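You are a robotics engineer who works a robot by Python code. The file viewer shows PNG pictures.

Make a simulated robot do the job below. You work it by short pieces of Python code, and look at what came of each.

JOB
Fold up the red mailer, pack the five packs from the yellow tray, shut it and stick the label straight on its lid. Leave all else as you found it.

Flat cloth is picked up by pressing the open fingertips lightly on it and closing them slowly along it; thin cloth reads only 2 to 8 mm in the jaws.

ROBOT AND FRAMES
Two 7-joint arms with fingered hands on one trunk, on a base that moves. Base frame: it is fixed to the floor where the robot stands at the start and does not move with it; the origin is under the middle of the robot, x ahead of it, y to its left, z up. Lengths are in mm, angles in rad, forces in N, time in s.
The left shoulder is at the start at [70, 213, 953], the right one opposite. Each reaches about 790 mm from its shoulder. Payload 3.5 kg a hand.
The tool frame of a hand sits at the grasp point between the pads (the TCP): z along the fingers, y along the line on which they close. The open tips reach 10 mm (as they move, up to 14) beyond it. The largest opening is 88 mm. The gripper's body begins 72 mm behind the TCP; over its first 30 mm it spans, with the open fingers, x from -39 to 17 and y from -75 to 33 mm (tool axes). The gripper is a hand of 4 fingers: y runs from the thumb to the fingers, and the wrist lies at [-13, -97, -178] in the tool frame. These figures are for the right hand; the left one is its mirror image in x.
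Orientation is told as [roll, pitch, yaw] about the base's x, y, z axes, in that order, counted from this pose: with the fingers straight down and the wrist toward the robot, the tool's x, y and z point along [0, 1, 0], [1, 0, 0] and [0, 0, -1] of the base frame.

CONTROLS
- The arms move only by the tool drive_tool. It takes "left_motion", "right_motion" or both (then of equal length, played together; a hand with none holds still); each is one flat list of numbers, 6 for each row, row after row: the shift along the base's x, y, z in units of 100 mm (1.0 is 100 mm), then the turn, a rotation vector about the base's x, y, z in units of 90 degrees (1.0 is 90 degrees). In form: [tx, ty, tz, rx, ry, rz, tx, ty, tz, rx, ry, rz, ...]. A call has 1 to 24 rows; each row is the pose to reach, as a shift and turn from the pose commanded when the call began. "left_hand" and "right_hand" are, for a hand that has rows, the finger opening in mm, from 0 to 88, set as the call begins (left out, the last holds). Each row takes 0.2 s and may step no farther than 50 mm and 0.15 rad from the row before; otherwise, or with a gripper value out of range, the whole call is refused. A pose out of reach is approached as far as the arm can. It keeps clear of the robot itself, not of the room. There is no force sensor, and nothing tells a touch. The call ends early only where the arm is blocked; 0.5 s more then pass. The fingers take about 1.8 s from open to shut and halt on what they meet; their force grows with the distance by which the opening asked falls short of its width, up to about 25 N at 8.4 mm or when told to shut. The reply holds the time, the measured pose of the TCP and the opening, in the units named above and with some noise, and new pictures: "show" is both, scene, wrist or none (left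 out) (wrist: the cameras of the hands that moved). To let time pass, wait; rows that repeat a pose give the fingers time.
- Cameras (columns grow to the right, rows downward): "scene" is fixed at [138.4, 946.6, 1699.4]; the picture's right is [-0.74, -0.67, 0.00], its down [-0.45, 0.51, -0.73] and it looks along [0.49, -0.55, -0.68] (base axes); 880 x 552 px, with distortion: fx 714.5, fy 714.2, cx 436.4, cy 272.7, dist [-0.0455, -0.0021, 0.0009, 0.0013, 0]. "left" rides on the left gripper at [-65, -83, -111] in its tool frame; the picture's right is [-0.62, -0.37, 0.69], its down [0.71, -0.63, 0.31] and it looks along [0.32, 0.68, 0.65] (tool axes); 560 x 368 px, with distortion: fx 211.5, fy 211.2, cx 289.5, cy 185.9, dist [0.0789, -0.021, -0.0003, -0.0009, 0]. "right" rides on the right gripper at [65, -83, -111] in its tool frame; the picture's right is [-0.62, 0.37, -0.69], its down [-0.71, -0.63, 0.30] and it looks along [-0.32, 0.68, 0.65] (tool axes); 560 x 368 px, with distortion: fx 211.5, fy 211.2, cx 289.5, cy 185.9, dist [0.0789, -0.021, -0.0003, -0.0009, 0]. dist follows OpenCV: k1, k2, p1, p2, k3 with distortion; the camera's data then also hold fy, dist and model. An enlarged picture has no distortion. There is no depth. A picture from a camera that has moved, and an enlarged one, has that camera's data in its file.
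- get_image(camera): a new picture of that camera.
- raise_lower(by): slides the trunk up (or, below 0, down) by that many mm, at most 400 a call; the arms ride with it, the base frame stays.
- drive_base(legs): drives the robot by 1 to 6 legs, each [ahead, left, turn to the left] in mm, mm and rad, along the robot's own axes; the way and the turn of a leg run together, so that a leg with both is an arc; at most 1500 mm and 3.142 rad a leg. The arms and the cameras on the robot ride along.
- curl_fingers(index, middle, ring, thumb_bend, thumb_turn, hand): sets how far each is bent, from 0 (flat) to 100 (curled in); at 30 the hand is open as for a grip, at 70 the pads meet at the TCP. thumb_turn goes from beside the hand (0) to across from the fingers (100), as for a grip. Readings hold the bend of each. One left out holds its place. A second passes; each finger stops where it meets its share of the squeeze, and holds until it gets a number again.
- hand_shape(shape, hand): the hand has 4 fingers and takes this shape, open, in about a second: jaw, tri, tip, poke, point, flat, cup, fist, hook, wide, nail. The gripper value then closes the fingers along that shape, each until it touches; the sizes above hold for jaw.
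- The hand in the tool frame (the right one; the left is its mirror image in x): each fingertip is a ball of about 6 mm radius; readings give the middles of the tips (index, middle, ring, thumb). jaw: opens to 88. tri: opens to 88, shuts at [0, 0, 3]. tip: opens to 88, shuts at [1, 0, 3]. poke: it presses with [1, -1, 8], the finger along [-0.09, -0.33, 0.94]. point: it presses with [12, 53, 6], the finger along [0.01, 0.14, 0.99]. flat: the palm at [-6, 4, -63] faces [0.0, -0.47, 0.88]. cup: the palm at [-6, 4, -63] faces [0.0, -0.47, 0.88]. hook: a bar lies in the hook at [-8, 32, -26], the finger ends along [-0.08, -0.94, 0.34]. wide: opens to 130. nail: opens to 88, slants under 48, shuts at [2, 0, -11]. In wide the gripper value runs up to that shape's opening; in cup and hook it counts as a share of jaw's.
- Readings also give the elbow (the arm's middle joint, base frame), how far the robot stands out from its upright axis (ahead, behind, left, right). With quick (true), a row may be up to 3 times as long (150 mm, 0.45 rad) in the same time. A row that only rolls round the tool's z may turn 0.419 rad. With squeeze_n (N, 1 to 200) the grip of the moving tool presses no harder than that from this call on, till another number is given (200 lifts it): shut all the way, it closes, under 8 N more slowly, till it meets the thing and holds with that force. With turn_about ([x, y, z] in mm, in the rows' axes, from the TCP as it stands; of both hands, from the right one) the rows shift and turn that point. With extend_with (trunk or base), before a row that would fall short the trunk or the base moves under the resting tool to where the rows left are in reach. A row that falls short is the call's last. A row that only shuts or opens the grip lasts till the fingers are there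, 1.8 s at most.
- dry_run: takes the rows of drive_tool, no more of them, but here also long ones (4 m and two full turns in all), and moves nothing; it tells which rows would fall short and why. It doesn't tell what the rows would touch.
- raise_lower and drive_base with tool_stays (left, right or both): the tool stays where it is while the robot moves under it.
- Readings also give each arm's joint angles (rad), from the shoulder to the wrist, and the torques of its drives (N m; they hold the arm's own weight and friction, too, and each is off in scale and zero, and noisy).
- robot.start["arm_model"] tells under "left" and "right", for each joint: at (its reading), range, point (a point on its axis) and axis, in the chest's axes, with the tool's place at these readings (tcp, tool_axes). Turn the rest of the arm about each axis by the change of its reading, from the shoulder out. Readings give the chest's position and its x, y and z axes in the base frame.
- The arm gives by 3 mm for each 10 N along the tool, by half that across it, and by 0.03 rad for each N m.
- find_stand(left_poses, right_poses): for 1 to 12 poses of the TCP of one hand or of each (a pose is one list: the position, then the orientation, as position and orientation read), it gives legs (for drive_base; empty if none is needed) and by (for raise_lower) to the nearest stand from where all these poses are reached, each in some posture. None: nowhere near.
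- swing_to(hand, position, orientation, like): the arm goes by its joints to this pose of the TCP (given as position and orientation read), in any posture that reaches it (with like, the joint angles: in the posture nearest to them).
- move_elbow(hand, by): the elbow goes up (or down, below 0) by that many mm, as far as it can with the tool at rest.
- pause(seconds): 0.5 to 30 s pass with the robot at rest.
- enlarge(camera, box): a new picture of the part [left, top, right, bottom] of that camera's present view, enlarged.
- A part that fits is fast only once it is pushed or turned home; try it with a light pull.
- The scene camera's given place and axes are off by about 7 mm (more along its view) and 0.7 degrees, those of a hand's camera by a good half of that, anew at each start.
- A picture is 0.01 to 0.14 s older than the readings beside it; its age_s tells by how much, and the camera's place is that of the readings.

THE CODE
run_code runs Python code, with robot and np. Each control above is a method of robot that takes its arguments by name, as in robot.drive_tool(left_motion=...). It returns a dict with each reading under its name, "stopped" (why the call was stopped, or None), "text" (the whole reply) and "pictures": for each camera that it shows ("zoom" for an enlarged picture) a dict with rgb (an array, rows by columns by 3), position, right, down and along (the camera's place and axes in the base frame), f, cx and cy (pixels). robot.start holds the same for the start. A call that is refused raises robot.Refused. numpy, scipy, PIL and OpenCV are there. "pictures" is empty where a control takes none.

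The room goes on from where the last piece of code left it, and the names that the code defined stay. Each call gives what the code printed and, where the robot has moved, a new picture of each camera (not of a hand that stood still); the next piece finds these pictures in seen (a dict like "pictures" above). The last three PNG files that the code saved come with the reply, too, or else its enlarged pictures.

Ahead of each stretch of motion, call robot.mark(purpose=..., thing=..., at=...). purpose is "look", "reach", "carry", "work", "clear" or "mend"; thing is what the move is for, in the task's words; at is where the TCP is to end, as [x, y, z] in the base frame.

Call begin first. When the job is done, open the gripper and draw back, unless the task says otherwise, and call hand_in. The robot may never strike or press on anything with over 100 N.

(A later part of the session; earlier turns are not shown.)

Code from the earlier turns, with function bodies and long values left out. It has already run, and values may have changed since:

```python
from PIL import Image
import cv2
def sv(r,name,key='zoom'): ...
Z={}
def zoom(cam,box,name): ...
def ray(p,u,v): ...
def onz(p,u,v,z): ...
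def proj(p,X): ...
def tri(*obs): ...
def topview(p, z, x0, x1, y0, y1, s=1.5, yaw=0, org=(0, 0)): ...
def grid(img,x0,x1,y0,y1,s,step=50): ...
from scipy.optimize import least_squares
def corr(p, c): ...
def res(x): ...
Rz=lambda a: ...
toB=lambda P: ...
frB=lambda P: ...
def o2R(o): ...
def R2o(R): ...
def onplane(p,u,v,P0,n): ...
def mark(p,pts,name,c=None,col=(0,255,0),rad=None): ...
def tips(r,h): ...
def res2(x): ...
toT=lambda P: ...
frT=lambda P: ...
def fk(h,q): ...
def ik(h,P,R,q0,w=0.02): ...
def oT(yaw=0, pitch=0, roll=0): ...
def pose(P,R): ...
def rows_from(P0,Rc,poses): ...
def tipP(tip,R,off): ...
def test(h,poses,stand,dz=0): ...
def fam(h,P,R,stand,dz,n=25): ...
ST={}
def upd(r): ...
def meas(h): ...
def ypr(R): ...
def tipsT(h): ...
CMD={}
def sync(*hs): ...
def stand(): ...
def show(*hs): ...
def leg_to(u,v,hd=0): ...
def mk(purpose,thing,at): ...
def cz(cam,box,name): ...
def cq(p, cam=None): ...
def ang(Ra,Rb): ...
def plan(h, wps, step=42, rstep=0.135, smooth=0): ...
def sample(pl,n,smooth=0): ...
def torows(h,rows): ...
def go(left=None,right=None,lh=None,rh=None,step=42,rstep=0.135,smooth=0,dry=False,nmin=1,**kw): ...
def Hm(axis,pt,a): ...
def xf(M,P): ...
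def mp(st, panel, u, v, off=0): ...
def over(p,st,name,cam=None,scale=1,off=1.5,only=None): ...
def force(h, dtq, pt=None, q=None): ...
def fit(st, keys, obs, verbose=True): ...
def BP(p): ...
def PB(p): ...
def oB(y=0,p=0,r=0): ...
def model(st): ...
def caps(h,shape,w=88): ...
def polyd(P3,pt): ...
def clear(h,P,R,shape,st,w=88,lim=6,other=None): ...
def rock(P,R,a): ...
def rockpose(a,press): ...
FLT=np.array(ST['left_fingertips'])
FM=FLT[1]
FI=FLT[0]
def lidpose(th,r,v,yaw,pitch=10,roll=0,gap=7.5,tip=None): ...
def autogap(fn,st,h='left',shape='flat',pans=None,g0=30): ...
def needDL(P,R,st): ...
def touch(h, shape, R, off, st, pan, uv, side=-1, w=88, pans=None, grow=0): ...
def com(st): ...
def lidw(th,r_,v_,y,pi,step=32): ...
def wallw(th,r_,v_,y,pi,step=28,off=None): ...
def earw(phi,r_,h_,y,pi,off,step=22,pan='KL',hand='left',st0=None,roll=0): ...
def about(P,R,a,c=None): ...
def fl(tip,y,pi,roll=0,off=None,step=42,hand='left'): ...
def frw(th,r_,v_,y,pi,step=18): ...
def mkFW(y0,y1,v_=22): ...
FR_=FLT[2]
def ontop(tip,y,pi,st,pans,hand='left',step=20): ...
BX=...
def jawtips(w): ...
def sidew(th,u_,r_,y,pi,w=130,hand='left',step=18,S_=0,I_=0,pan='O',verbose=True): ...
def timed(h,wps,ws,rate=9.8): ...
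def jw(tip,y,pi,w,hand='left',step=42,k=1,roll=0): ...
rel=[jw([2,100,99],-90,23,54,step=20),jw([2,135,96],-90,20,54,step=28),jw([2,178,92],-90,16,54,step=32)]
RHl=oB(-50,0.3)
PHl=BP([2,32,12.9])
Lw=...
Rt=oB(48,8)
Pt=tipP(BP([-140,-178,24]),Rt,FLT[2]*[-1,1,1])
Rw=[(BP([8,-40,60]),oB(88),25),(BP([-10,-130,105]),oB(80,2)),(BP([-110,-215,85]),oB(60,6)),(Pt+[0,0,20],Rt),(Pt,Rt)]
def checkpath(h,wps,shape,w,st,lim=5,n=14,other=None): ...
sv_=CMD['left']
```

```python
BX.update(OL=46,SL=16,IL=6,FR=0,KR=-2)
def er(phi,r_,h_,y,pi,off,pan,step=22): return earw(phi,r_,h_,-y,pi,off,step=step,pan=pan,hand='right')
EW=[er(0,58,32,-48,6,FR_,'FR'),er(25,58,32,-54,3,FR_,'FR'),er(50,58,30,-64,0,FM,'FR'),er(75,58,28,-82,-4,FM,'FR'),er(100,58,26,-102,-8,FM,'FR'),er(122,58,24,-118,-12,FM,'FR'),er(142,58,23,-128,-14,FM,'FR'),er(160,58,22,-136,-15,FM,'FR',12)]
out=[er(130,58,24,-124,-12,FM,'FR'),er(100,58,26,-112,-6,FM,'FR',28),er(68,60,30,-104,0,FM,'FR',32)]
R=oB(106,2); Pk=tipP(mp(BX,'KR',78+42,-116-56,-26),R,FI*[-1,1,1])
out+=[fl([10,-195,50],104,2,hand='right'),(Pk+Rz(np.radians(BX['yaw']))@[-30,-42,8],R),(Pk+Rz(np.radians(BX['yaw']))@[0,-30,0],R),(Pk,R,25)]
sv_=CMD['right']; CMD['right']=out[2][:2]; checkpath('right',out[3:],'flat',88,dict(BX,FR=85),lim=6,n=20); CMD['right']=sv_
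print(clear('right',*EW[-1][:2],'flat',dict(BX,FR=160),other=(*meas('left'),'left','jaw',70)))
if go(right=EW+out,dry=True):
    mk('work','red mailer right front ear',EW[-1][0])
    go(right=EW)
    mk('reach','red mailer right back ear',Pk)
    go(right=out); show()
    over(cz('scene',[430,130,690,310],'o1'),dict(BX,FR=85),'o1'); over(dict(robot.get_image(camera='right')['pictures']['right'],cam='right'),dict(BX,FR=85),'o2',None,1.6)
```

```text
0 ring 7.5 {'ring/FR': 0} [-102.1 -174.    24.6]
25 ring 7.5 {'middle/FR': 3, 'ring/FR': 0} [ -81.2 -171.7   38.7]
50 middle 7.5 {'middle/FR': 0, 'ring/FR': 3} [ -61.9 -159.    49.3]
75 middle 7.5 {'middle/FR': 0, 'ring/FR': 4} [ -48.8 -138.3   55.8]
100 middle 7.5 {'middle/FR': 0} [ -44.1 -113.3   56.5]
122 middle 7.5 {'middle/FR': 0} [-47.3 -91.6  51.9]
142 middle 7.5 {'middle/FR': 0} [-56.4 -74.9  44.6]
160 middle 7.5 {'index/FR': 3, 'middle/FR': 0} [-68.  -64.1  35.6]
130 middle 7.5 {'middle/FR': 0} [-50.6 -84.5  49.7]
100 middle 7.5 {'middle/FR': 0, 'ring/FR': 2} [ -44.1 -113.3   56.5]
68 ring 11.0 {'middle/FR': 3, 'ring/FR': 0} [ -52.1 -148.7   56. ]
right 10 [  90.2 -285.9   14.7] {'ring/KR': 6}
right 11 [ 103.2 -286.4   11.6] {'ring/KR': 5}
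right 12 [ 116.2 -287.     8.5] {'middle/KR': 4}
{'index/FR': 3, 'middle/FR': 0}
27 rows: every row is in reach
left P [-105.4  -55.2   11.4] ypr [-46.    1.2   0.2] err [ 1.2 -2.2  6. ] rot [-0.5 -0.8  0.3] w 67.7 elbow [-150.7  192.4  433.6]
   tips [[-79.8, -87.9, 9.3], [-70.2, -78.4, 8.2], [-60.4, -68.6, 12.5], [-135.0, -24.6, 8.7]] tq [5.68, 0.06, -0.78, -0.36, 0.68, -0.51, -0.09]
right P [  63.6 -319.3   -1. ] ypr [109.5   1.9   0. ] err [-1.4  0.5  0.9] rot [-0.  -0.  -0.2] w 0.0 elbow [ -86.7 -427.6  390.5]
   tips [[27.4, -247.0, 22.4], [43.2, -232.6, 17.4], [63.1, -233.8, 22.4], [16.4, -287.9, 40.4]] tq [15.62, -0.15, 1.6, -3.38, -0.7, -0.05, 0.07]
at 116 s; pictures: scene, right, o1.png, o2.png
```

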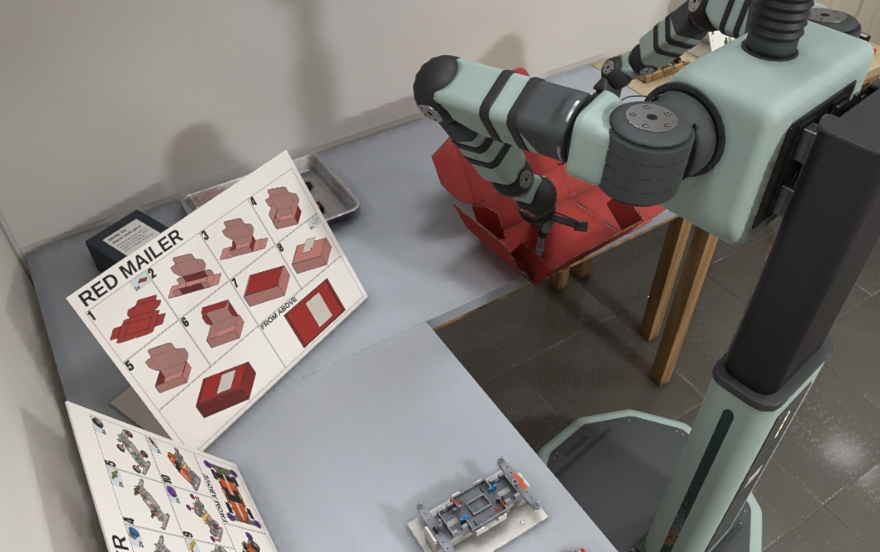

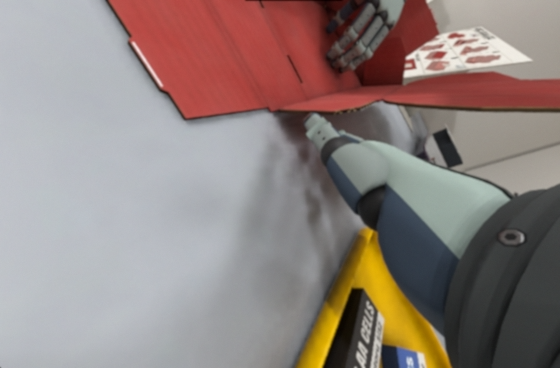

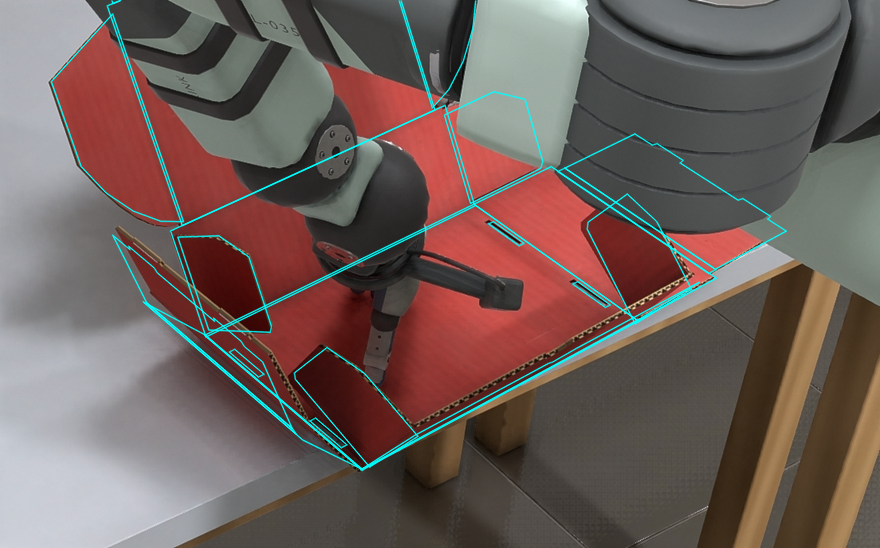

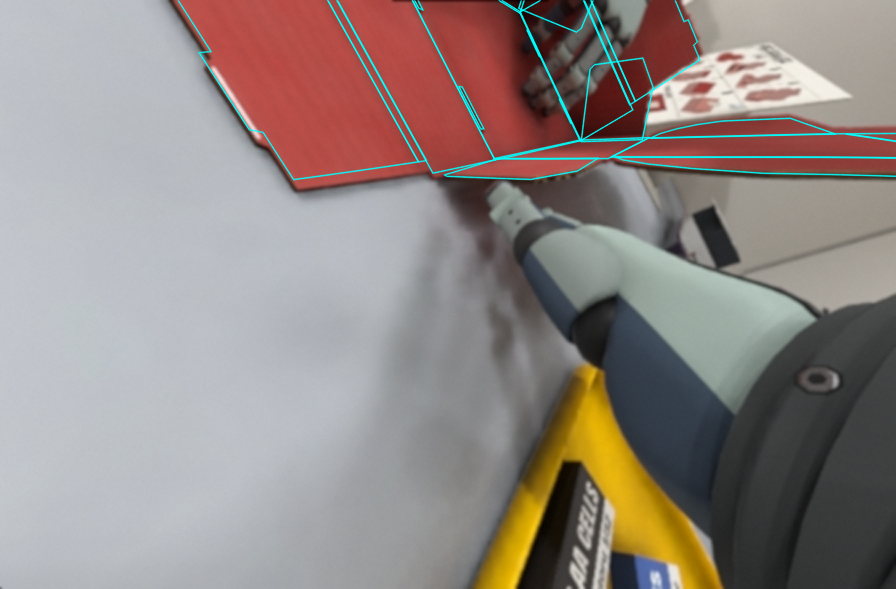

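```python
BX.update(F=63,FR=82,K=58,FL=74)
EW=[er(0,56,40,-108,-2,FI,'KR'),er(25,56,38,-104,-2,FI,'KR'),er(50,56,34,-98,-2,FI,'KR'),er(75,57,30,-88,-4,FM,'KR'),er(100,58,26,-76,-7,FM,'KR'),er(125,58,24,-62,-10,FM,'KR'),er(145,58,22,-52,-12,FM,'KR'),er(160,59,21,-46,-12,FM,'KR',12)]
out=[er(132,58,24,-58,-10,FM,'KR'),er(102,58,26,-72,-6,FM,'KR',28),er(68,60,32,-80,0,FM,'KR',32)]
out+=[fl([40,-178,95],72,2,hand='right'),(BP([-10,-165,135]),oB(45))]
sv_=CMD['right']; CMD['right']=out[2][:2]; checkpath('right',out[3:],'flat',88,dict(BX,KR=85),lim=6,n=12); CMD['right']=sv_
print(clear('right',*EW[-1][:2],'flat',dict(BX,KR=160),lim=12,other=(*meas('left'),'left','jaw',70)))
if go(right=EW+out,dry=True):
    mk('work','red mailer right back ear',EW[-1][0])
    go(right=EW)
    mk('reach','red mailer right ears',out[-1][0])
    go(right=out); upd(robot.hand_shape(shape='wide',hand='right')); show()
    over(cz('scene',[500,130,690,270],'o1'),dict(BX,KR=85),'o1'); over(dict(robot.get_image(camera='right')['pictures']['right'],cam='right'),dict(BX,KR=85),'o2',None,1.6)
```

```text
0 index 9.8 {'index/KR': 0} [ 107.5 -172.    31. ]
25 index 7.5 {'index/KR': 0} [  83.8 -169.9   43.5]
50 index 7.5 {'index/KR': 0, 'middle/KR': 4} [  63.7 -157.7   51.3]
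75 middle 7.5 {'index/KR': 3, 'middle/KR': 0} [  48.9 -138.    55.9]
100 middle 7.5 {'middle/KR': 0} [  42.2 -113.3   55.3]
125 middle 7.5 {'middle/KR': 0} [ 46.8 -88.9  50.1]
145 middle 7.5 {'middle/KR': 0, 'ring/KR': 4} [ 56.2 -72.8  41.8]
160 middle 7.5 {'middle/KR': 0, 'ring/KR': 1} [ 66.  -63.1  34.5]
132 middle 7.5 {'middle/KR': 0} [ 49.9 -82.8  48.2]
102 middle 7.5 {'middle/KR': 0} [  42.3 -111.3   55.2]
68 middle 7.5 {'index/KR': 1, 'middle/KR': 0} [  50.2 -145.4   57.4]
{'middle/KR': 0, 'ring/KR': 1}
23 rows: every row is in reach
left P [-105.3  -55.7   11.3] ypr [-46.3   0.7   0.1] err [ 1.2 -2.7  5.9] rot [-0.2 -0.4  0. ] w 69.7 elbow [-144.6  189.9  429.3]
   tips [[-79.9, -88.5, 8.9], [-70.6, -78.7, 8.4], [-60.4, -69.3, 12.0], [-135.0, -25.8, 8.0]] tq [5.65, 0.15, -1.4, -0.19, 0.79, -0.29, -0.11]
right P [-105.3 -250.3  134.6] ypr [48.6 -0.1  0.2] err [ 0.6  0.  -0.4] rot [ 0.1  0.2 -0.1] w 108.5 elbow [-136.  -484.2  561.3]
   tips [[-63.0, -194.5, 146.6], [-50.3, -201.6, 145.0], [-39.3, -211.9, 148.7], [-154.3, -291.0, 142.1]] tq [10.37, -4.14, 2.14, 0.66, -0.76, 0.12, 0.11]
at 123 s; pictures: scene, right, o1.png, o2.png
```

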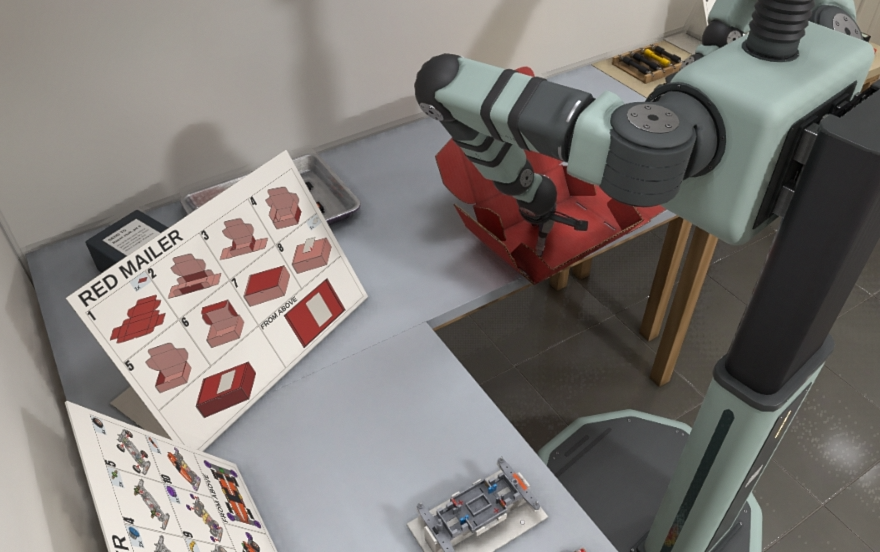

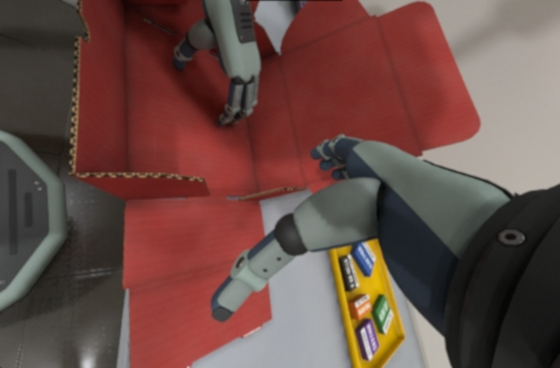

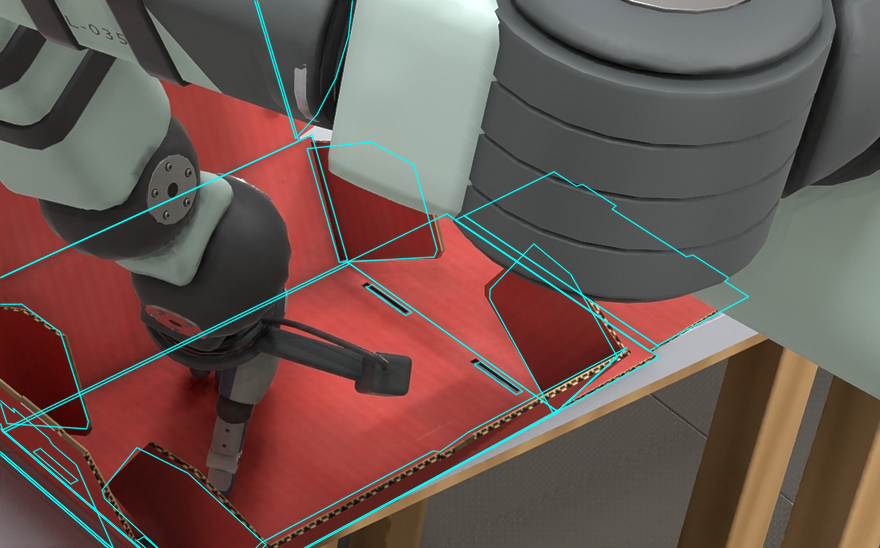

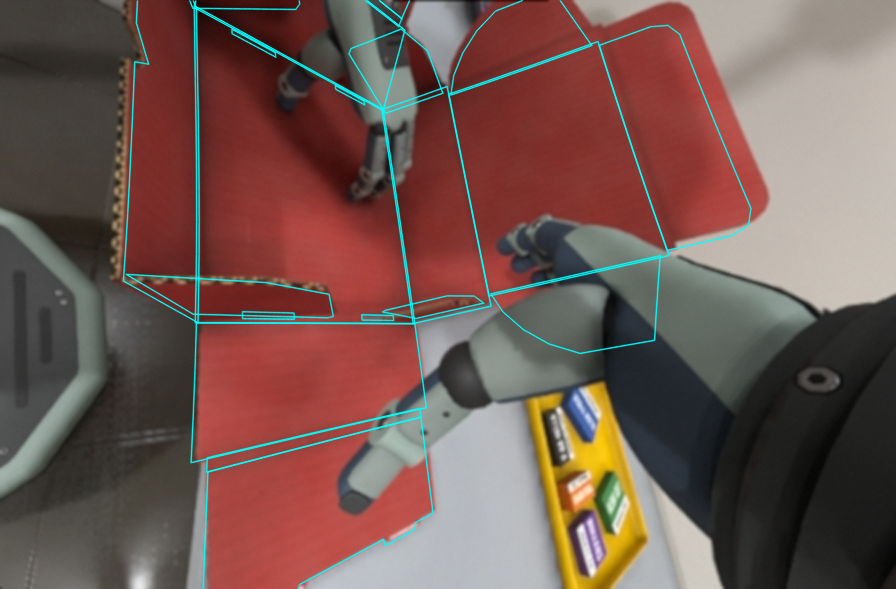

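```python
cz('right',[55,120,335,260],'z1'); cz('left',[190,0,430,130],'z2')
over(Z['z1'],dict(BX,KR=85),'z1m',off=0); 
```

```text
at 123 s; pictures: z1.png, z2.png, z1m.png
```

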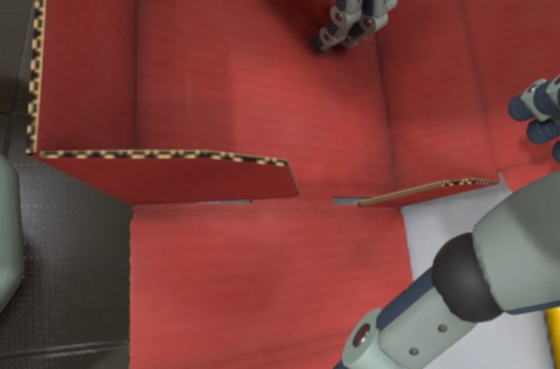

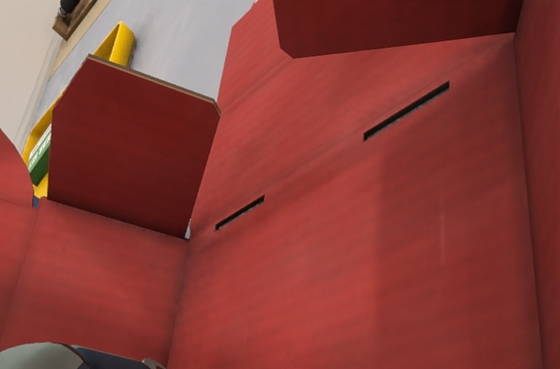

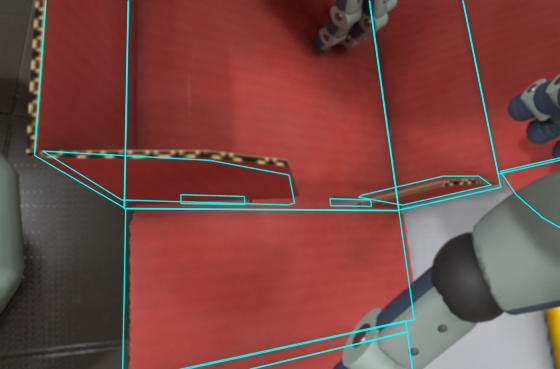

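```python
a,b=Z['z1'],Z['z2']; s=Z['o1']
B2=fit(dict(BX,KR=85),['u','v','yaw','F','K','FR','KR'],[(a,'FR',(-132,-189.5,0),(287,162)),(a,'FR',(-145,-164,0),(208,153)),(a,'F',(-149.3,-119,0),(32,153)),(a,'KR',(131.5,-189.5,0),(443,183)),(a,'KR',(83,-188,0),(360,204)),(a,'FR',(-83,-188,0),(299,195)),(a,'base',(-78,-119.3),(133,206)),(a,'base',(78,-119.3),(401,208)),
 (b,'KR',(131.5,-189.5),(88,56)),(b,'KR',(146,-164),(52,110)),(b,'KR',(83,-188),(218,108)),(b,'base',(40.5,-114.3),(240,213)),(b,'base',(-40.5,-114.3),(407,111)),(b,'FR',(-83,-188),(287,55)),(s,'base',(40.5,-114.3),(387,299)),(s,'base',(-40.5,-114.3),(495,377))])
BX.update({k:B2[k] for k in['u','v','yaw','F','K','FR','KR']})
print('back tip top',PB(tri((cq(a),443,183),(cq(b),90,55))[0]),PB(mp(BX,'KR',131.5,-189.5)),PB(mp(BX,'KR',146,-164)))
print('front tip top',PB(mp(BX,'FR',-132,-189.5)),PB(mp(BX,'FR',-145,-164)),PB(onz(cq(a),287,162,mp(BX,'FR',-132,-189.5)[2])))
over(a,BX,'z1m',off=0); over(b,BX,'z2m')
```

```text
{'u': -104.3, 'v': -84.8, 'yaw': 3.6, 'F': 60.8, 'K': 60.2, 'D': -1, 'DL': 10.9, 'roll': 0, 'KL': 91, 'T': 0.0, 'tilt': 0, 'FL': 74, 'OL': 46, 'SL': 16, 'IL': 6, 'FR': 84.9, 'KR': 81.3} 
res mm [[0.2, 0.7], [-0.5, -0.3], [-0.2, 0.6], [-1.0, 1.1], [-0.3, 0.5], [-2.4, 0.0], [-1.6, 0.3], [0.6, 1.2], [0.4, 1.1], [-1.0, 0.7], [-0.9, 0.3], [-0.5, 0.5], [-0.6, 1.4], [0.5, 0.9], [-0.5, -0.7], [0.0, -0.7]]
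back tip top [  41.1 -126.7   85.8] [  41.5 -127.1   84.8] [  70.6 -123.3   84.9]
front tip top [ -40.4 -122.5   85.2] [ -69.  -120.3   84.1] [ -40.7 -121.7   85.2]
at 123 s; pictures: z1m.png, z2m.png
```

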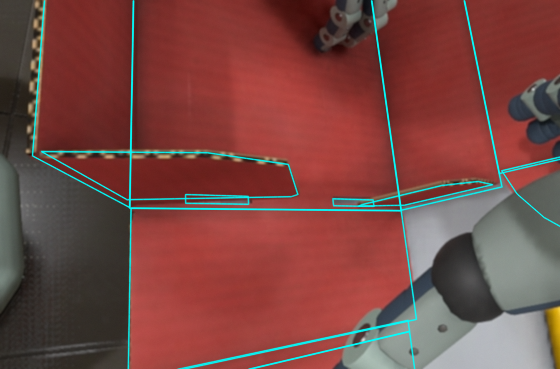

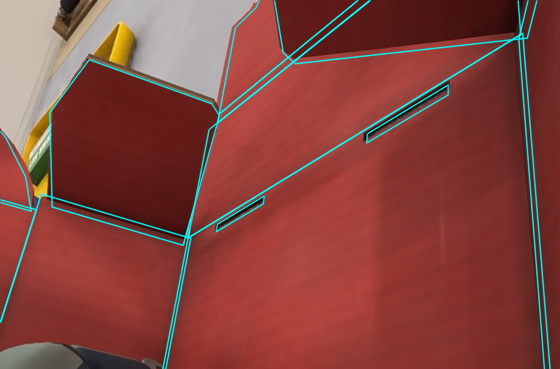

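```python
def two(h,A,Bp,ta,tb,roll=0):
    # pose that puts tool points ta (thumb) and tb (finger) on the table points A and Bp
    A,Bp,ta,tb=map(lambda x:np.array(x,float),(A,Bp,ta,tb))
    def f(x):
        R=oT(x[0],x[1],roll); d=R@(tb-ta); e=Bp-A; return d/np.linalg.norm(d)-e/np.linalg.norm(e)
    x=least_squares(f,[BX['yaw'],0]).x; R=oT(x[0],x[1],roll); return (A+Bp)/2-R@(ta+tb)/2,R
def earpt(pan,wall,ang_,phi,r_=63):
    st=dict(BX); st[wall]=ang_; st[pan]=phi; h_=np.interp(r_,[48,73.5],[67.5,53.7]); return mp(st,pan,(78+h_)*(1 if wall=='K' else -1),-116-r_)
A0=earpt('FR','F',BX['F'],BX['FR']); B0=earpt('KR','K',BX['K'],BX['KR']); print(PB(A0),PB(B0),np.linalg.norm(A0-B0))
w0=np.linalg.norm(A0-B0)-12.4
t=jawtips(w0)*[-1,1,1]
P,R=two('right',A0+[0,0,16],B0+[0,0,16],t[3],t[1]); print(ypr(R),w0)
Rw=[(P+[0,0,18],R),(P,R,10)]
checkpath('right',Rw,'jaw',100,BX,other=(*meas('left'),'left','jaw',70))
if go(right=Rw,dry=True):
    mk('reach','red mailer right ears',P-[0,0,10])
    go(right=Rw,rh=w0); show('right'); print(ST['right_fingertips'],PB(tipsT('right')))
    over(cz('right',[150,130,380,340],'z1'),BX,'z1',off=0)
```

```text
[ -52.2 -121.6   84.7] [  53.5 -125.5   84.8] 105.73820068389617
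[6.2 1.1 0. ] 93.33820068389616
8 rows: right hand would fall short: row 1, 2, 3, 4, 5, 6 (row 1: joint 4 at its end (1 is at the shoulder); short by 8.0 mm and 0.122 rad; another posture of the arm reaches the last pose; with extend_with the robot looks for a place from which the rows are in reach)
at 123 s; pictures: scene
```

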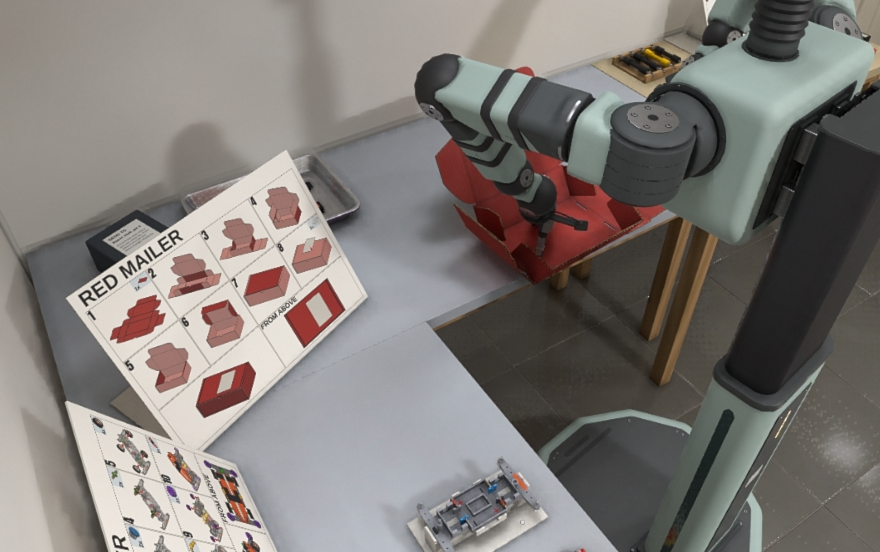

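```python
show(); print(stand())
for c in ['scene','left','right']:
    r=robot.get_image(camera=c); p=r['pictures'][c]; p['cam']=c; Z[c]=p
    over(p,BX,'o_'+c,scale=2 if c!='scene' else 1.5)
```

```text
left P [-105.3  -55.7   11.3] ypr [-46.3   0.7   0.1] err [ 1.2 -2.7  5.9] rot [-0.2 -0.4  0. ] w 69.7 elbow [-144.6  189.9  429.3]
   tips [[-79.9, -88.5, 8.9], [-70.6, -78.7, 8.4], [-60.4, -69.3, 12.0], [-135.0, -25.8, 8.0]] tq [5.65, 0.15, -1.4, -0.19, 0.79, -0.29, -0.11]
right P [-105.3 -250.3  134.6] ypr [48.6 -0.1  0.2] err [ 0.6  0.  -0.4] rot [ 0.1  0.2 -0.1] w 108.5 elbow [-136.  -484.2  561.3]
   tips [[-63.0, -194.5, 146.6], [-50.3, -201.6, 145.0], [-39.3, -211.9, 148.7], [-154.3, -291.0, 142.1]] tq [10.37, -4.14, 2.14, 0.66, -0.76, 0.12, 0.11]
[-464.3 -128.     9.4 1221.8]
at 123 s; pictures: o_scene.png, o_left.png, o_right.png
```

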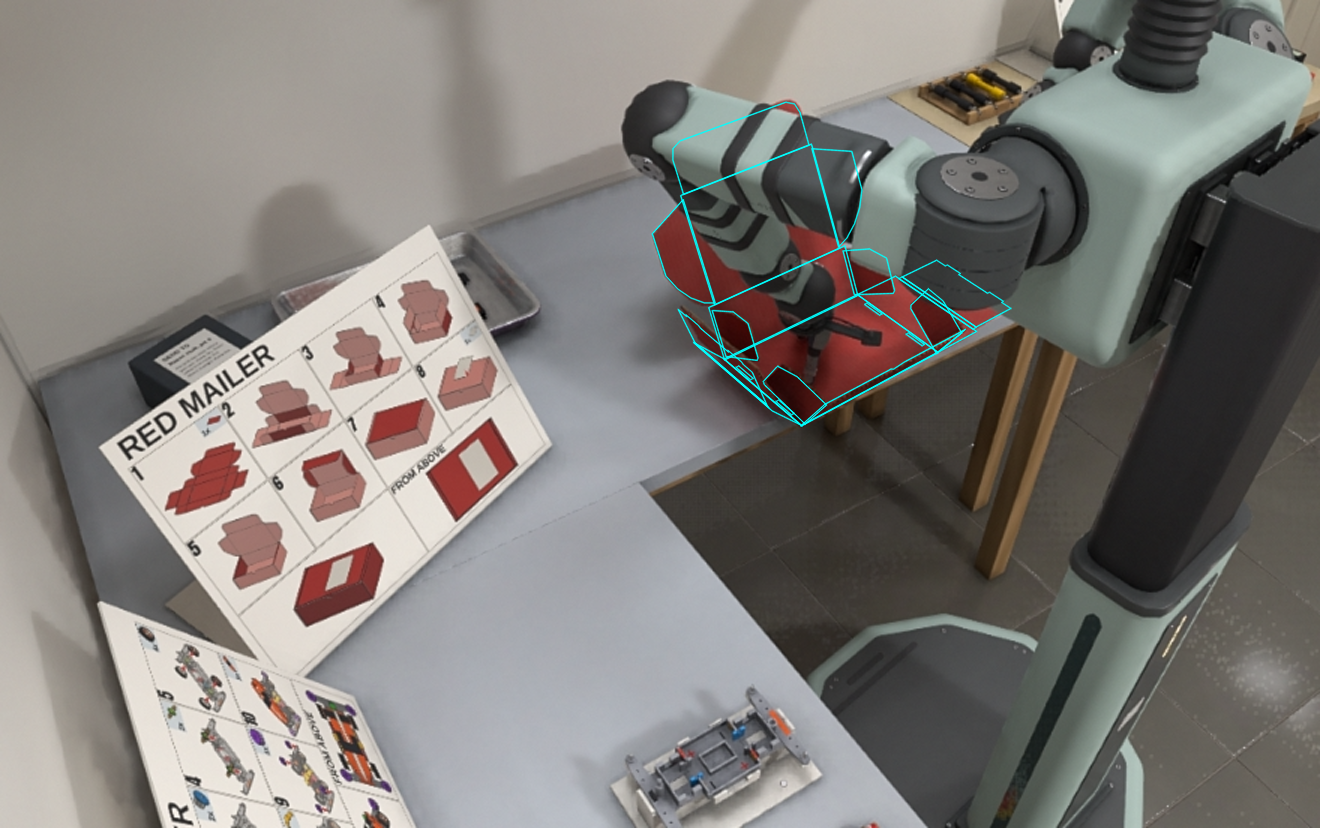

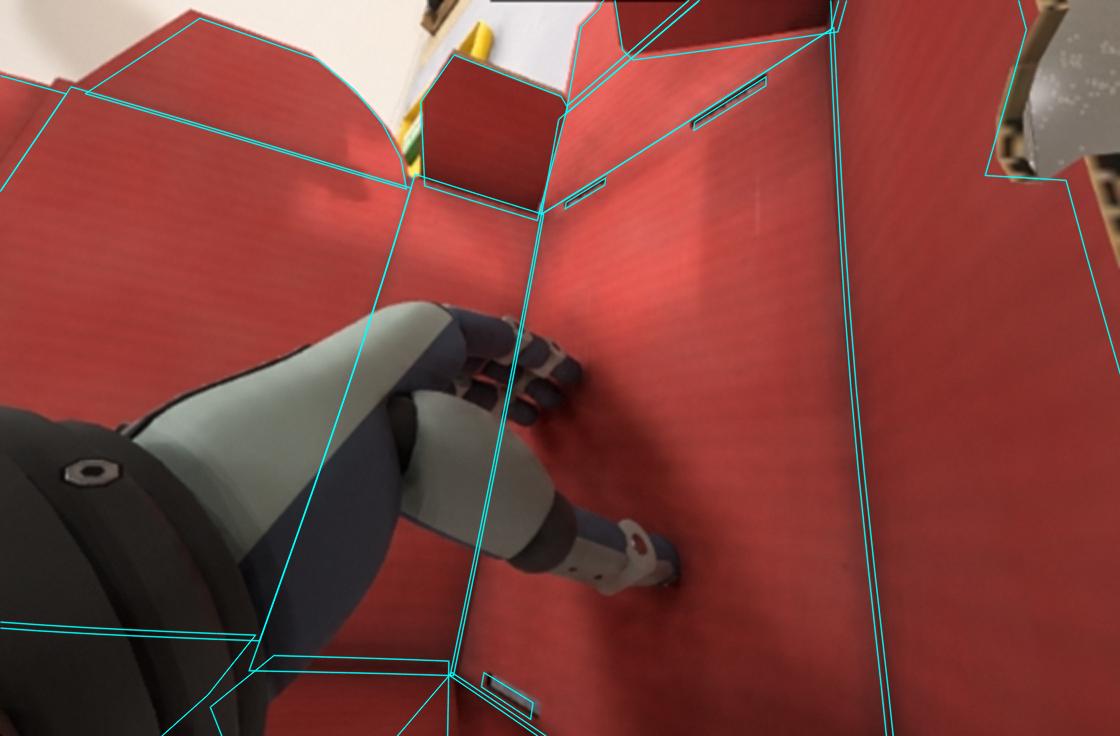

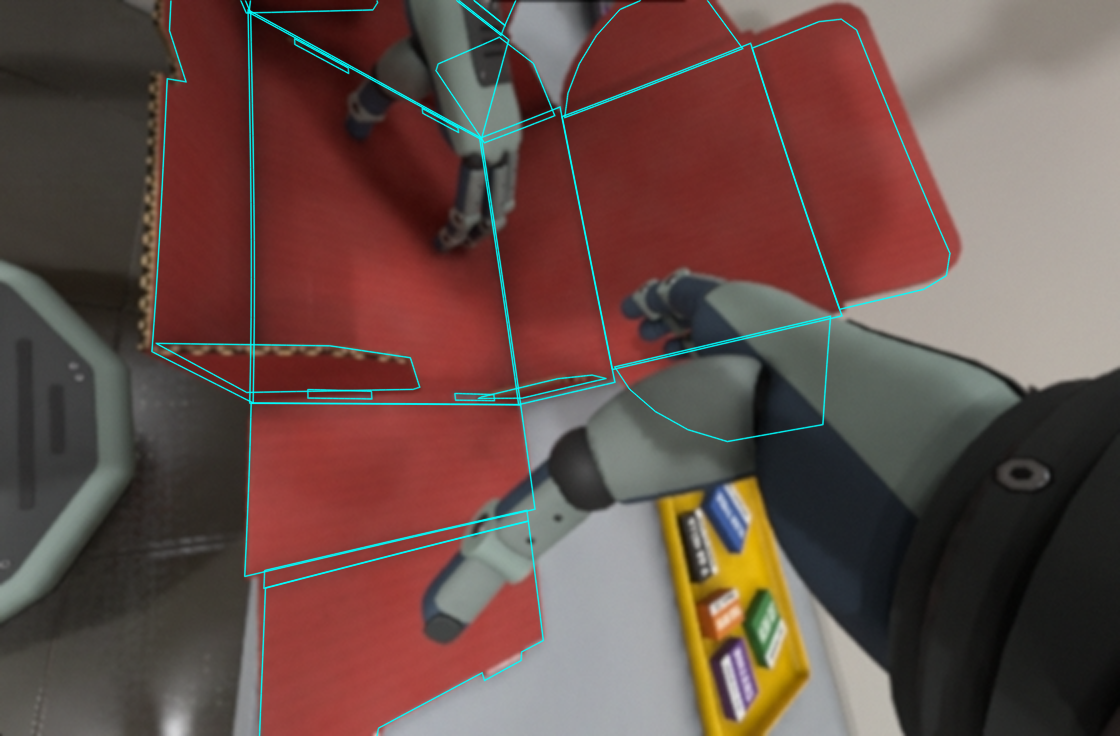

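```python
for F_,K_ in ((60.8,60.2),(75,72),(91,85)):
    A=earpt('FR','F',F_,84.9); Bq=earpt('KR','K',K_,81.3); print(F_,K_,PB(A).round(1),PB(Bq).round(1),np.linalg.norm(A-Bq).round(1))
A=earpt('FR','F',60.8,84.9); Bq=earpt('KR','K',60.2,81.3)
w=93; t=jawtips(w)*[-1,1,1]
P,R=two('right',A+[0,0,6],Bq+[0,0,6],t[3],t[1]); print(PB(P),ypr(R))
for dz in (10,18):
    print(go(right=[(P+[0,0,dz]+[5,-10,0],oB(25)),(P+[0,0,dz-5],R),(P,R)],dry=True))
print(ST['right_joint angles'] if 'right_joint angles' in ST else [k for k in ST])
```

```text
60.8 60.2 [ -52.2 -121.6   84.7] [  53.5 -125.5   84.8] 105.7
75 72 [ -32.8 -121.6   75.9] [  37.1 -125.5   78. ] 70.0
91 85 [ -14.2 -121.6   60.6] [  21.1 -125.5   66.9] 36.1
[   0.4 -119.2   91.2] [6.2 1.1 0. ]
6 rows: every row is in reach
True
6 rows: every row is in reach
True
[2.255, 0.702, 0.005, 2.513, -0.229, 0.557, -1.412]
at 123 s; pictures: scene
```

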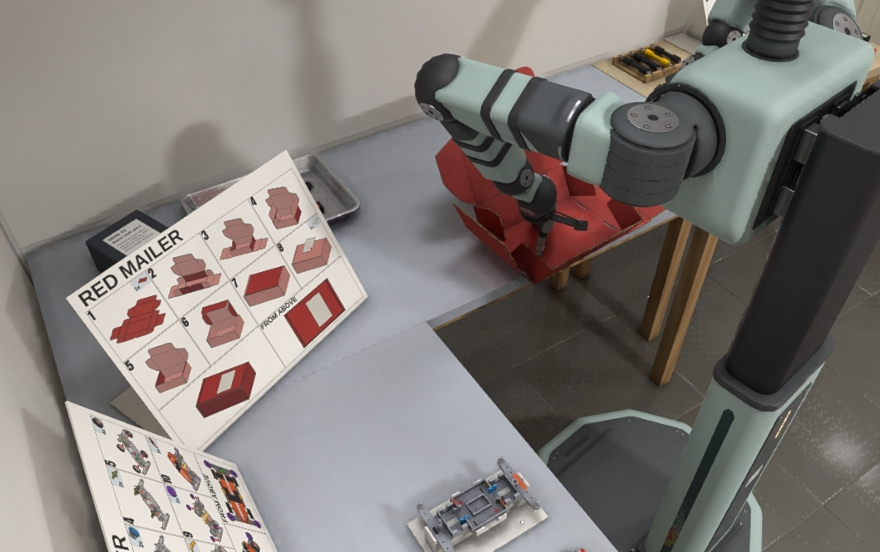

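```python
w=93; t=jawtips(w)*[-1,1,1]
P,R=two('right',A+[0,0,6],Bq+[0,0,6],t[3],t[1])
PH,RH=P,R
wps=[(P+[5,-10,20],oB(25)),(P+[0,0,10],R)]
checkpath('right',wps,'jaw',100,BX,other=(*meas('left'),'left','jaw',70))
print(go(right=wps,dry=True))
mk('reach','right ears of the red mailer, to hold front and back wall upright',P)
r=go(right=wps,rh=w,smooth=1)
show('right'); print(PB(tipsT('right')).round(1))
```

```text
6 rows: every row is in reach
True
right P [ -97.3 -203.2  101.9] ypr [6.3 1.1 0. ] err [-0.9  0.5  0.7] rot [ 0.  -0.1  0.1] w 93.2 elbow [-124.  -172.8  537.8]
   tips [[-46.3, -192.7, 102.2], [-45.3, -206.7, 101.0], [-42.3, -220.2, 104.8], [-149.9, -209.1, 100.8]] tq [11.15, 0.68, 0.17, 0.46, 0.71, 0.3, 0.13]
[[  51.1 -111.3  102.2]
 [  51.2 -125.4  101. ]
 [  53.4 -139.1  104.8]
 [ -53.3 -121.2  100.8]]
at 125 s; pictures: scene, right
```

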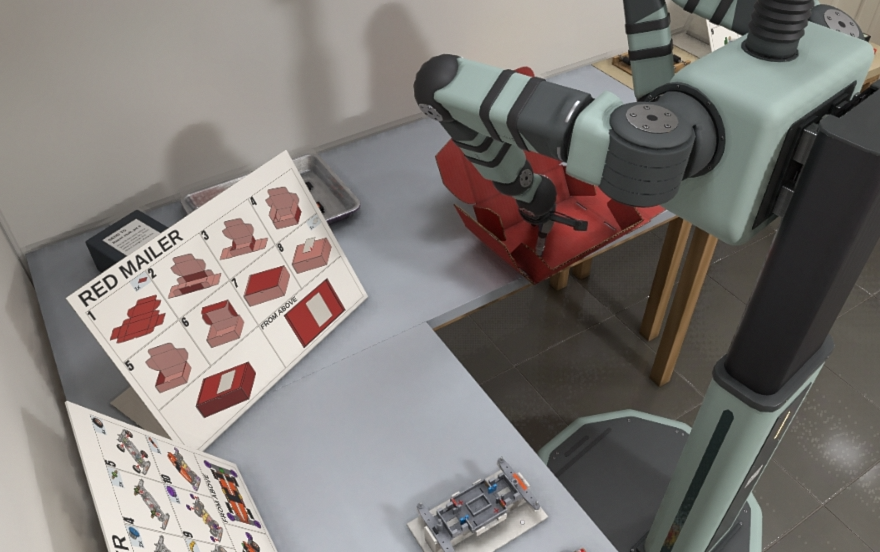

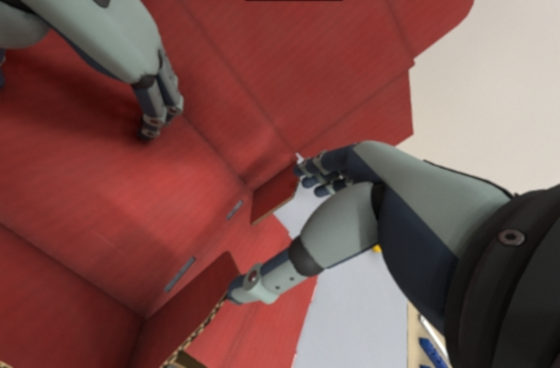

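```python
p=cz('right',[150,110,390,368],'zr'); over(p,BX,'zr_o')
q=cq(p)
im=np.array(Image.open('zr_o.png'))
for tt in tipsT('right'):
    uv=proj(q,tt)[0]; cv2.circle(im,(int(uv[0]),int(uv[1])),4,(255,255,0),-1)
    uv=proj(q,tt-[0,0,16])[0]; cv2.circle(im,(int(uv[0]),int(uv[1])),4,(0,255,0),-1)
Image.fromarray(im).save('zr_o.png')
p=cz('left',[130,0,430,150],'zl'); over(p,BX,'zl_o')
print(PB(cq(Z['zr'])['position']),PB(cq(Z['zl'])['position']))
```

```text
[-93.4 -61.7 211.4] [-104.    53.9  124.5]
at 125 s; pictures: zr_o.png, zl.png, zl_o.png
```

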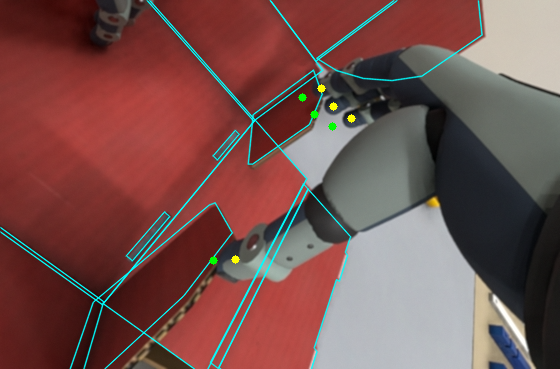

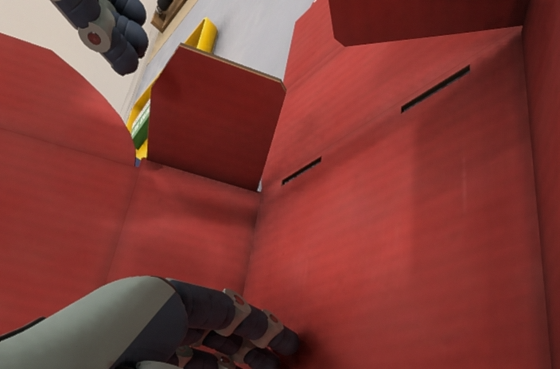

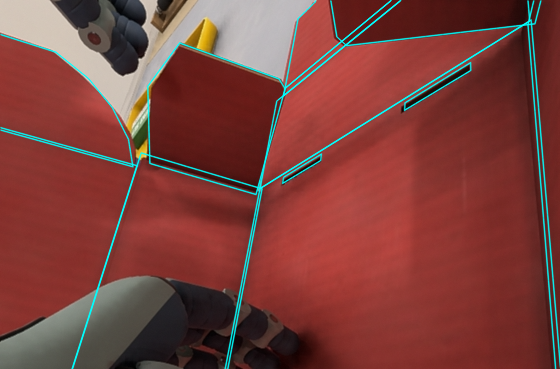

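```python
def earpose(F_,K_,dz=2.5,fr=84.9,kr=81.3):
    A=earpt('FR','F',F_,fr); Bq=earpt('KR','K',K_,kr)
    d=np.linalg.norm(A-Bq); w=d-12
    for _ in range(3):
        t=jawtips(w)*[-1,1,1]; w+=d-np.linalg.norm(t[1]-t[3])
    t=jawtips(w)*[-1,1,1]
    P,R=two('right',A+[0,0,6-dz],Bq+[0,0,6-dz],t[3],t[1]); return P,R,w
seq=[(60.8,60.2,84.9,81.3),(68,66,85.5,82),(75,72,86,83),(83,78.5,88,85),(91,85,90,87)]
E=[earpose(f,k,2.5,a,b) for f,k,a,b in seq]
for P,R,w in E: print(PB(P).round(1),ypr(R),round(w,1))
```

```text
[   0.4 -119.2   88.6] [6.2 1.1 0. ] 93.4
[   1.3 -118.5   87.8] [6.8 1.6 0. ] 74.8
[   1.6 -117.7   84.5] [ 8.1  2.4 -0. ] 57.1
[   1.9 -115.6   79.4] [9.7 4.6 0. ] 38.6
[   1.8 -113.5   71.3] [12.7 10.8 -0. ] 22.1
at 125 s; pictures: none, as the robot has not moved
```

```python
print(go(right=[(P,R) for P,R,w in E],dry=True))
mk('work','front and back wall of the red mailer, raised by their right ears',E[-1][0])
go(right=[(E[0][0],E[0][1],7)])
go(right=timed('right',[(E[1][0],E[1][1],0),(E[2][0],E[2][1],0)],[E[0][2],E[1][2],E[2][2]]),rh=E[2][2])
show('right'); print(PB(tipsT('right')).round(1))
```

```text
2 rows: right hand would fall short: row 2 (row 2: joint 2, 5 at its end (1 is at the shoulder); short by 4.0 mm and 0.052 rad; another posture of the arm reaches the last pose; with extend_with the robot looks for a place from which the rows are in reach)
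False
right P [ -97.  -200.9   85.3] ypr [7.8 2.3 0.1] err [-1.7  1.2  0.8] rot [ 0.   0.1 -0.3] w 37.1 elbow [ -96.3 -199.2  498.3]
   tips [[-75.1, -193.1, 82.5], [-65.2, -205.8, 84.1], [-59.2, -219.4, 87.2], [-113.6, -202.7, 83.5]] tq [11.04, -0.26, 0.56, 0.71, 0.63, 0.38, 0.14]
[[  22.3 -109.9   82.5]
 [  31.5 -123.2   84.1]
 [  36.6 -137.2   87.2]
 [ -16.7 -117.1   83.5]]
at 127 s; pictures: scene, right
```

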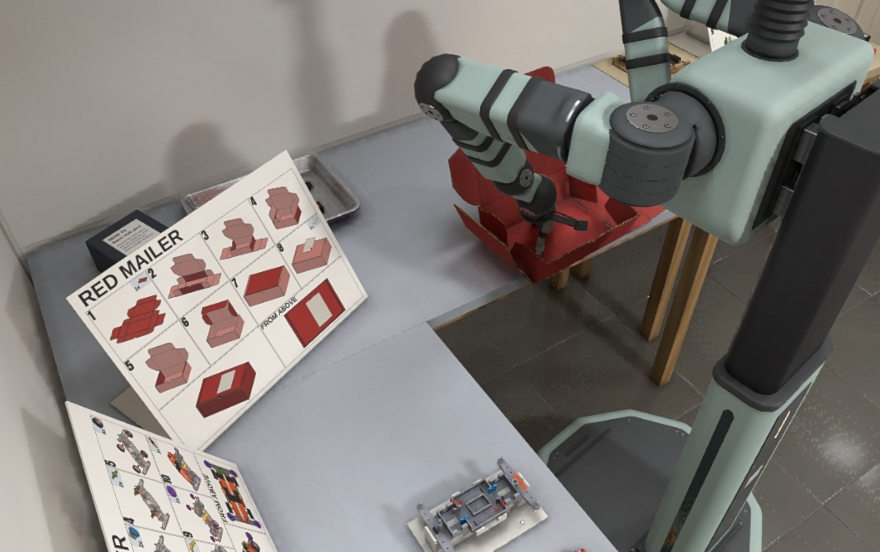

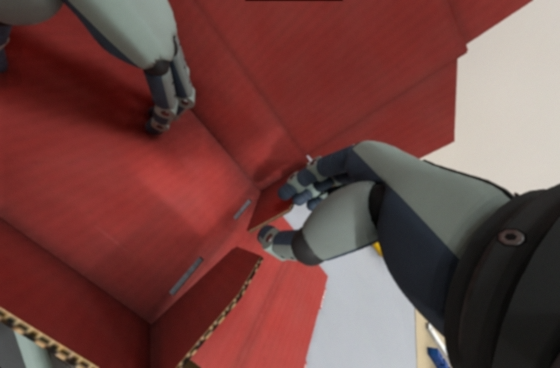

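```python
r=upd(robot.get_image(camera='right')); print(r['text'][:1500])
p=cz('right',[130,130,390,368],'zr'); st=dict(BX,F=61,K=72); over(p,st,'zr_o')
p=cz('left',[130,0,430,150],'zl'); over(p,st,'zl_o')
p=cz('scene',[430,60,680,290],'zs'); over(p,st,'zs_o')
```

```text
taken
at 127 s; pictures: zl_o.png, zs.png, zs_o.png
```

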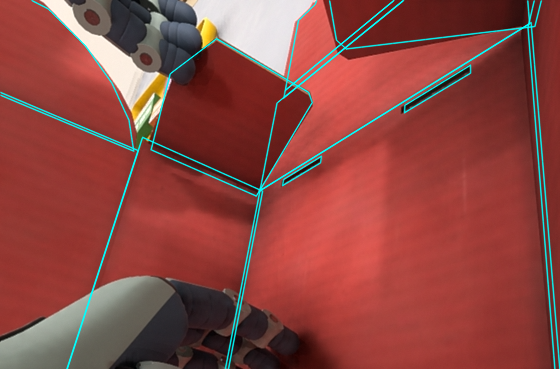

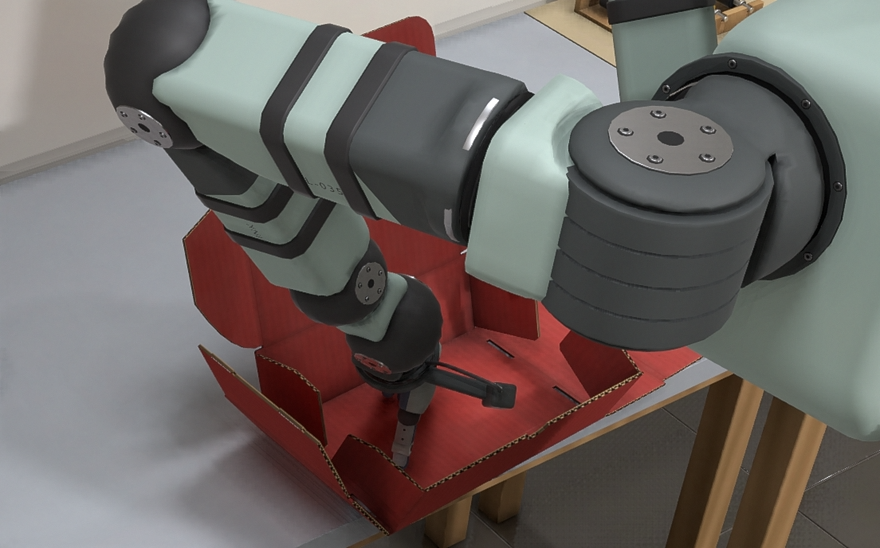

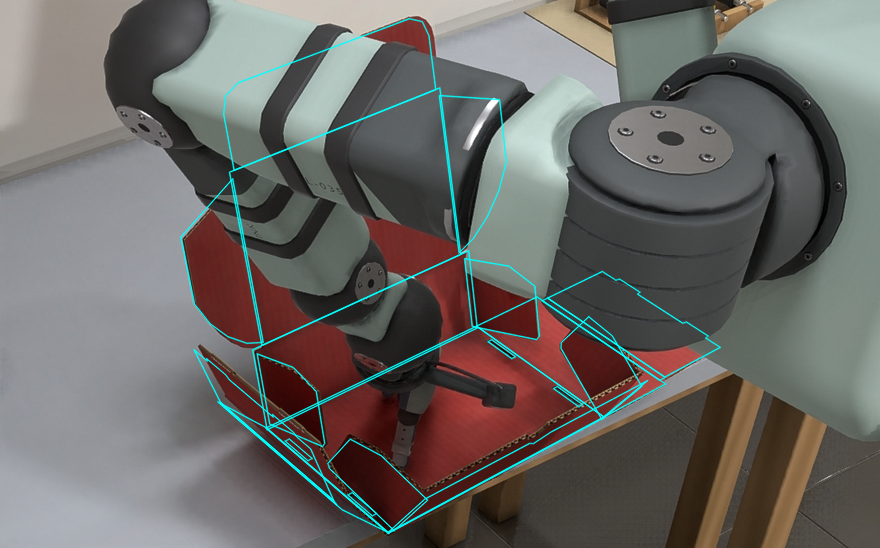

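```python
print({k:v for k,v in ST.items() if ('right' in k or 'bend' in k) and k not in('text','pictures')})
print({k:v for k,v in ST.items() if ('left' in k) and k not in('text','pictures')})
am=robot.start['arm_model']['right']
print([j['range'] for j in (am['joints'] if 'joints' in am else [])] or am)
```

```text
{'left_bend': [38.0, 38.0, 38.0, 39.0, 98.0], 'right_position': [653.8, -120.7, 864.6], 'right_orientation': [0.001, -0.04, -0.16], 'right_gripper_width': 37.1, 'right_shape': 'wide', 'right_bend': [54.0, 48.0, 44.0, 58.0, 100.0], 'right_fingertips': [[4.8, 22.6, 3.7], [-9.1, 30.8, 2.4], [-23.4, 35.0, -0.5], [0.5, -16.8, 1.1]], 'right_joint angles': [1.854, -0.239, 0.48, 2.4, 1.143, 0.96, 1.098], 'right_joint torques': [11.04, -0.26, 0.56, 0.71, 0.63, 0.38, 0.14], 'right_elbow': [655.0, -119.2, 1277.6], "right joints allow a turn about the tool's z of": [3.316, 0.0]}
{'left_position': [688.1, 20.9, 790.3], 'left_orientation': [0.001, -0.012, -1.103], 'left_gripper_width': 68.2, 'left_shape': 'wide', 'left_bend': [38.0, 38.0, 38.0, 39.0, 98.0], 'left_fingertips': [[-4.3, 41.2, 2.9], [9.2, 40.6, 3.4], [23.0, 40.9, -0.1], [0.6, -42.2, 1.7]], 'left_joint angles': [1.614, 0.227, 0.518, 1.981, -0.108, 0.599, -1.288], 'left_joint torques': [6.24, 0.73, -1.91, 0.03, 0.95, -0.19, -0.15], 'left_elbow': [722.0, 267.1, 1208.6], 'trunk travel left (down, up)': [-786.0, 54.0], "left joints allow a turn about the tool's z of": [2.269, -0.524]}
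{'at': [2.96514, -0.22323, -0.16424, 1.76226, -0.3187, -0.54402, 0.21974], 'range': [[-1.15192, 2.96706], [-0.40143, 2.56563], [-2.56563, 2.56563], [0.03491, 2.51327], [-1.46608, 1.46608], [-2.00713, 2.00713], [-3.00197, 3.00197]], 'point': [[67.6, -145.8, 0.3], [67.6, -213.2, 0.3], [82.6, -193.7, 85.3], [145.7, -152.6, 279.8], [361.5, -191.2, 236.4], [428.0, -183.1, 209.3], [461.3, -183.1, 165.5]], 'axis': [[0.0, -1.0, -0.0004], [0.9849, 0.0001, -0.1731], [0.1688, 0.221, 0.9606], [0.1232, 0.9622, -0.243], [-0.3517, -0.1866, -0.9173], [0.1737, -0.9759, 0.1319], [0.605, 0.0, -0.7962]], 'slides': [False, False, False, False, False, False, False], 'tcp': [525.6, -170.5, 31.8], 'tool_axes': [[-0.0002, 1.0, -0.0001], [1.0, 0.0002, 0.004], [0.004, -0.0001, -1.0]]}
at 127 s; pictures: none, as the robot has not moved
```

```python
p=Z['zr']; over(p,dict(BX,F=64,K=72,FR=87),'zr_o',scale=1.5)
seq=[(63,61,85,82),(72,70,85,82),(81,79,85,82),(89,87,85,82)]
E=[earpose(f,k,2.5,a,b) for f,k,a,b in seq]
for P,R,w in E: print(PB(P).round(1),ypr(R),round(w,1))
R=oB(2,1)
print(go(right=[(E[0][0]+[0,0,8],R,10),(E[0][0],R,10),(E[-1][0],oB(2,3),5)],dry=True))
print(go(right=[(E[0][0]+[0,0,8],R,10),(E[0][0],R,10),(E[-1][0]+[0,0,-5],oB(6,3),5)],dry=True))
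```

```text
[   1.3 -118.8   89.3] [6.7 1.5 0. ] 88.9
[   1.1 -118.8   85.8] [7.7 1.7 0. ] 63.9
[   0.8 -118.8   80.1] [9.4 1.9 0. ] 40.8
[   0.3 -118.9   71.4] [12.6  3.5 -0. ] 22.2
6 rows: every row is in reach
True
7 rows: every row is in reach
True
at 127 s; pictures: scene, right, zr_o.png
```

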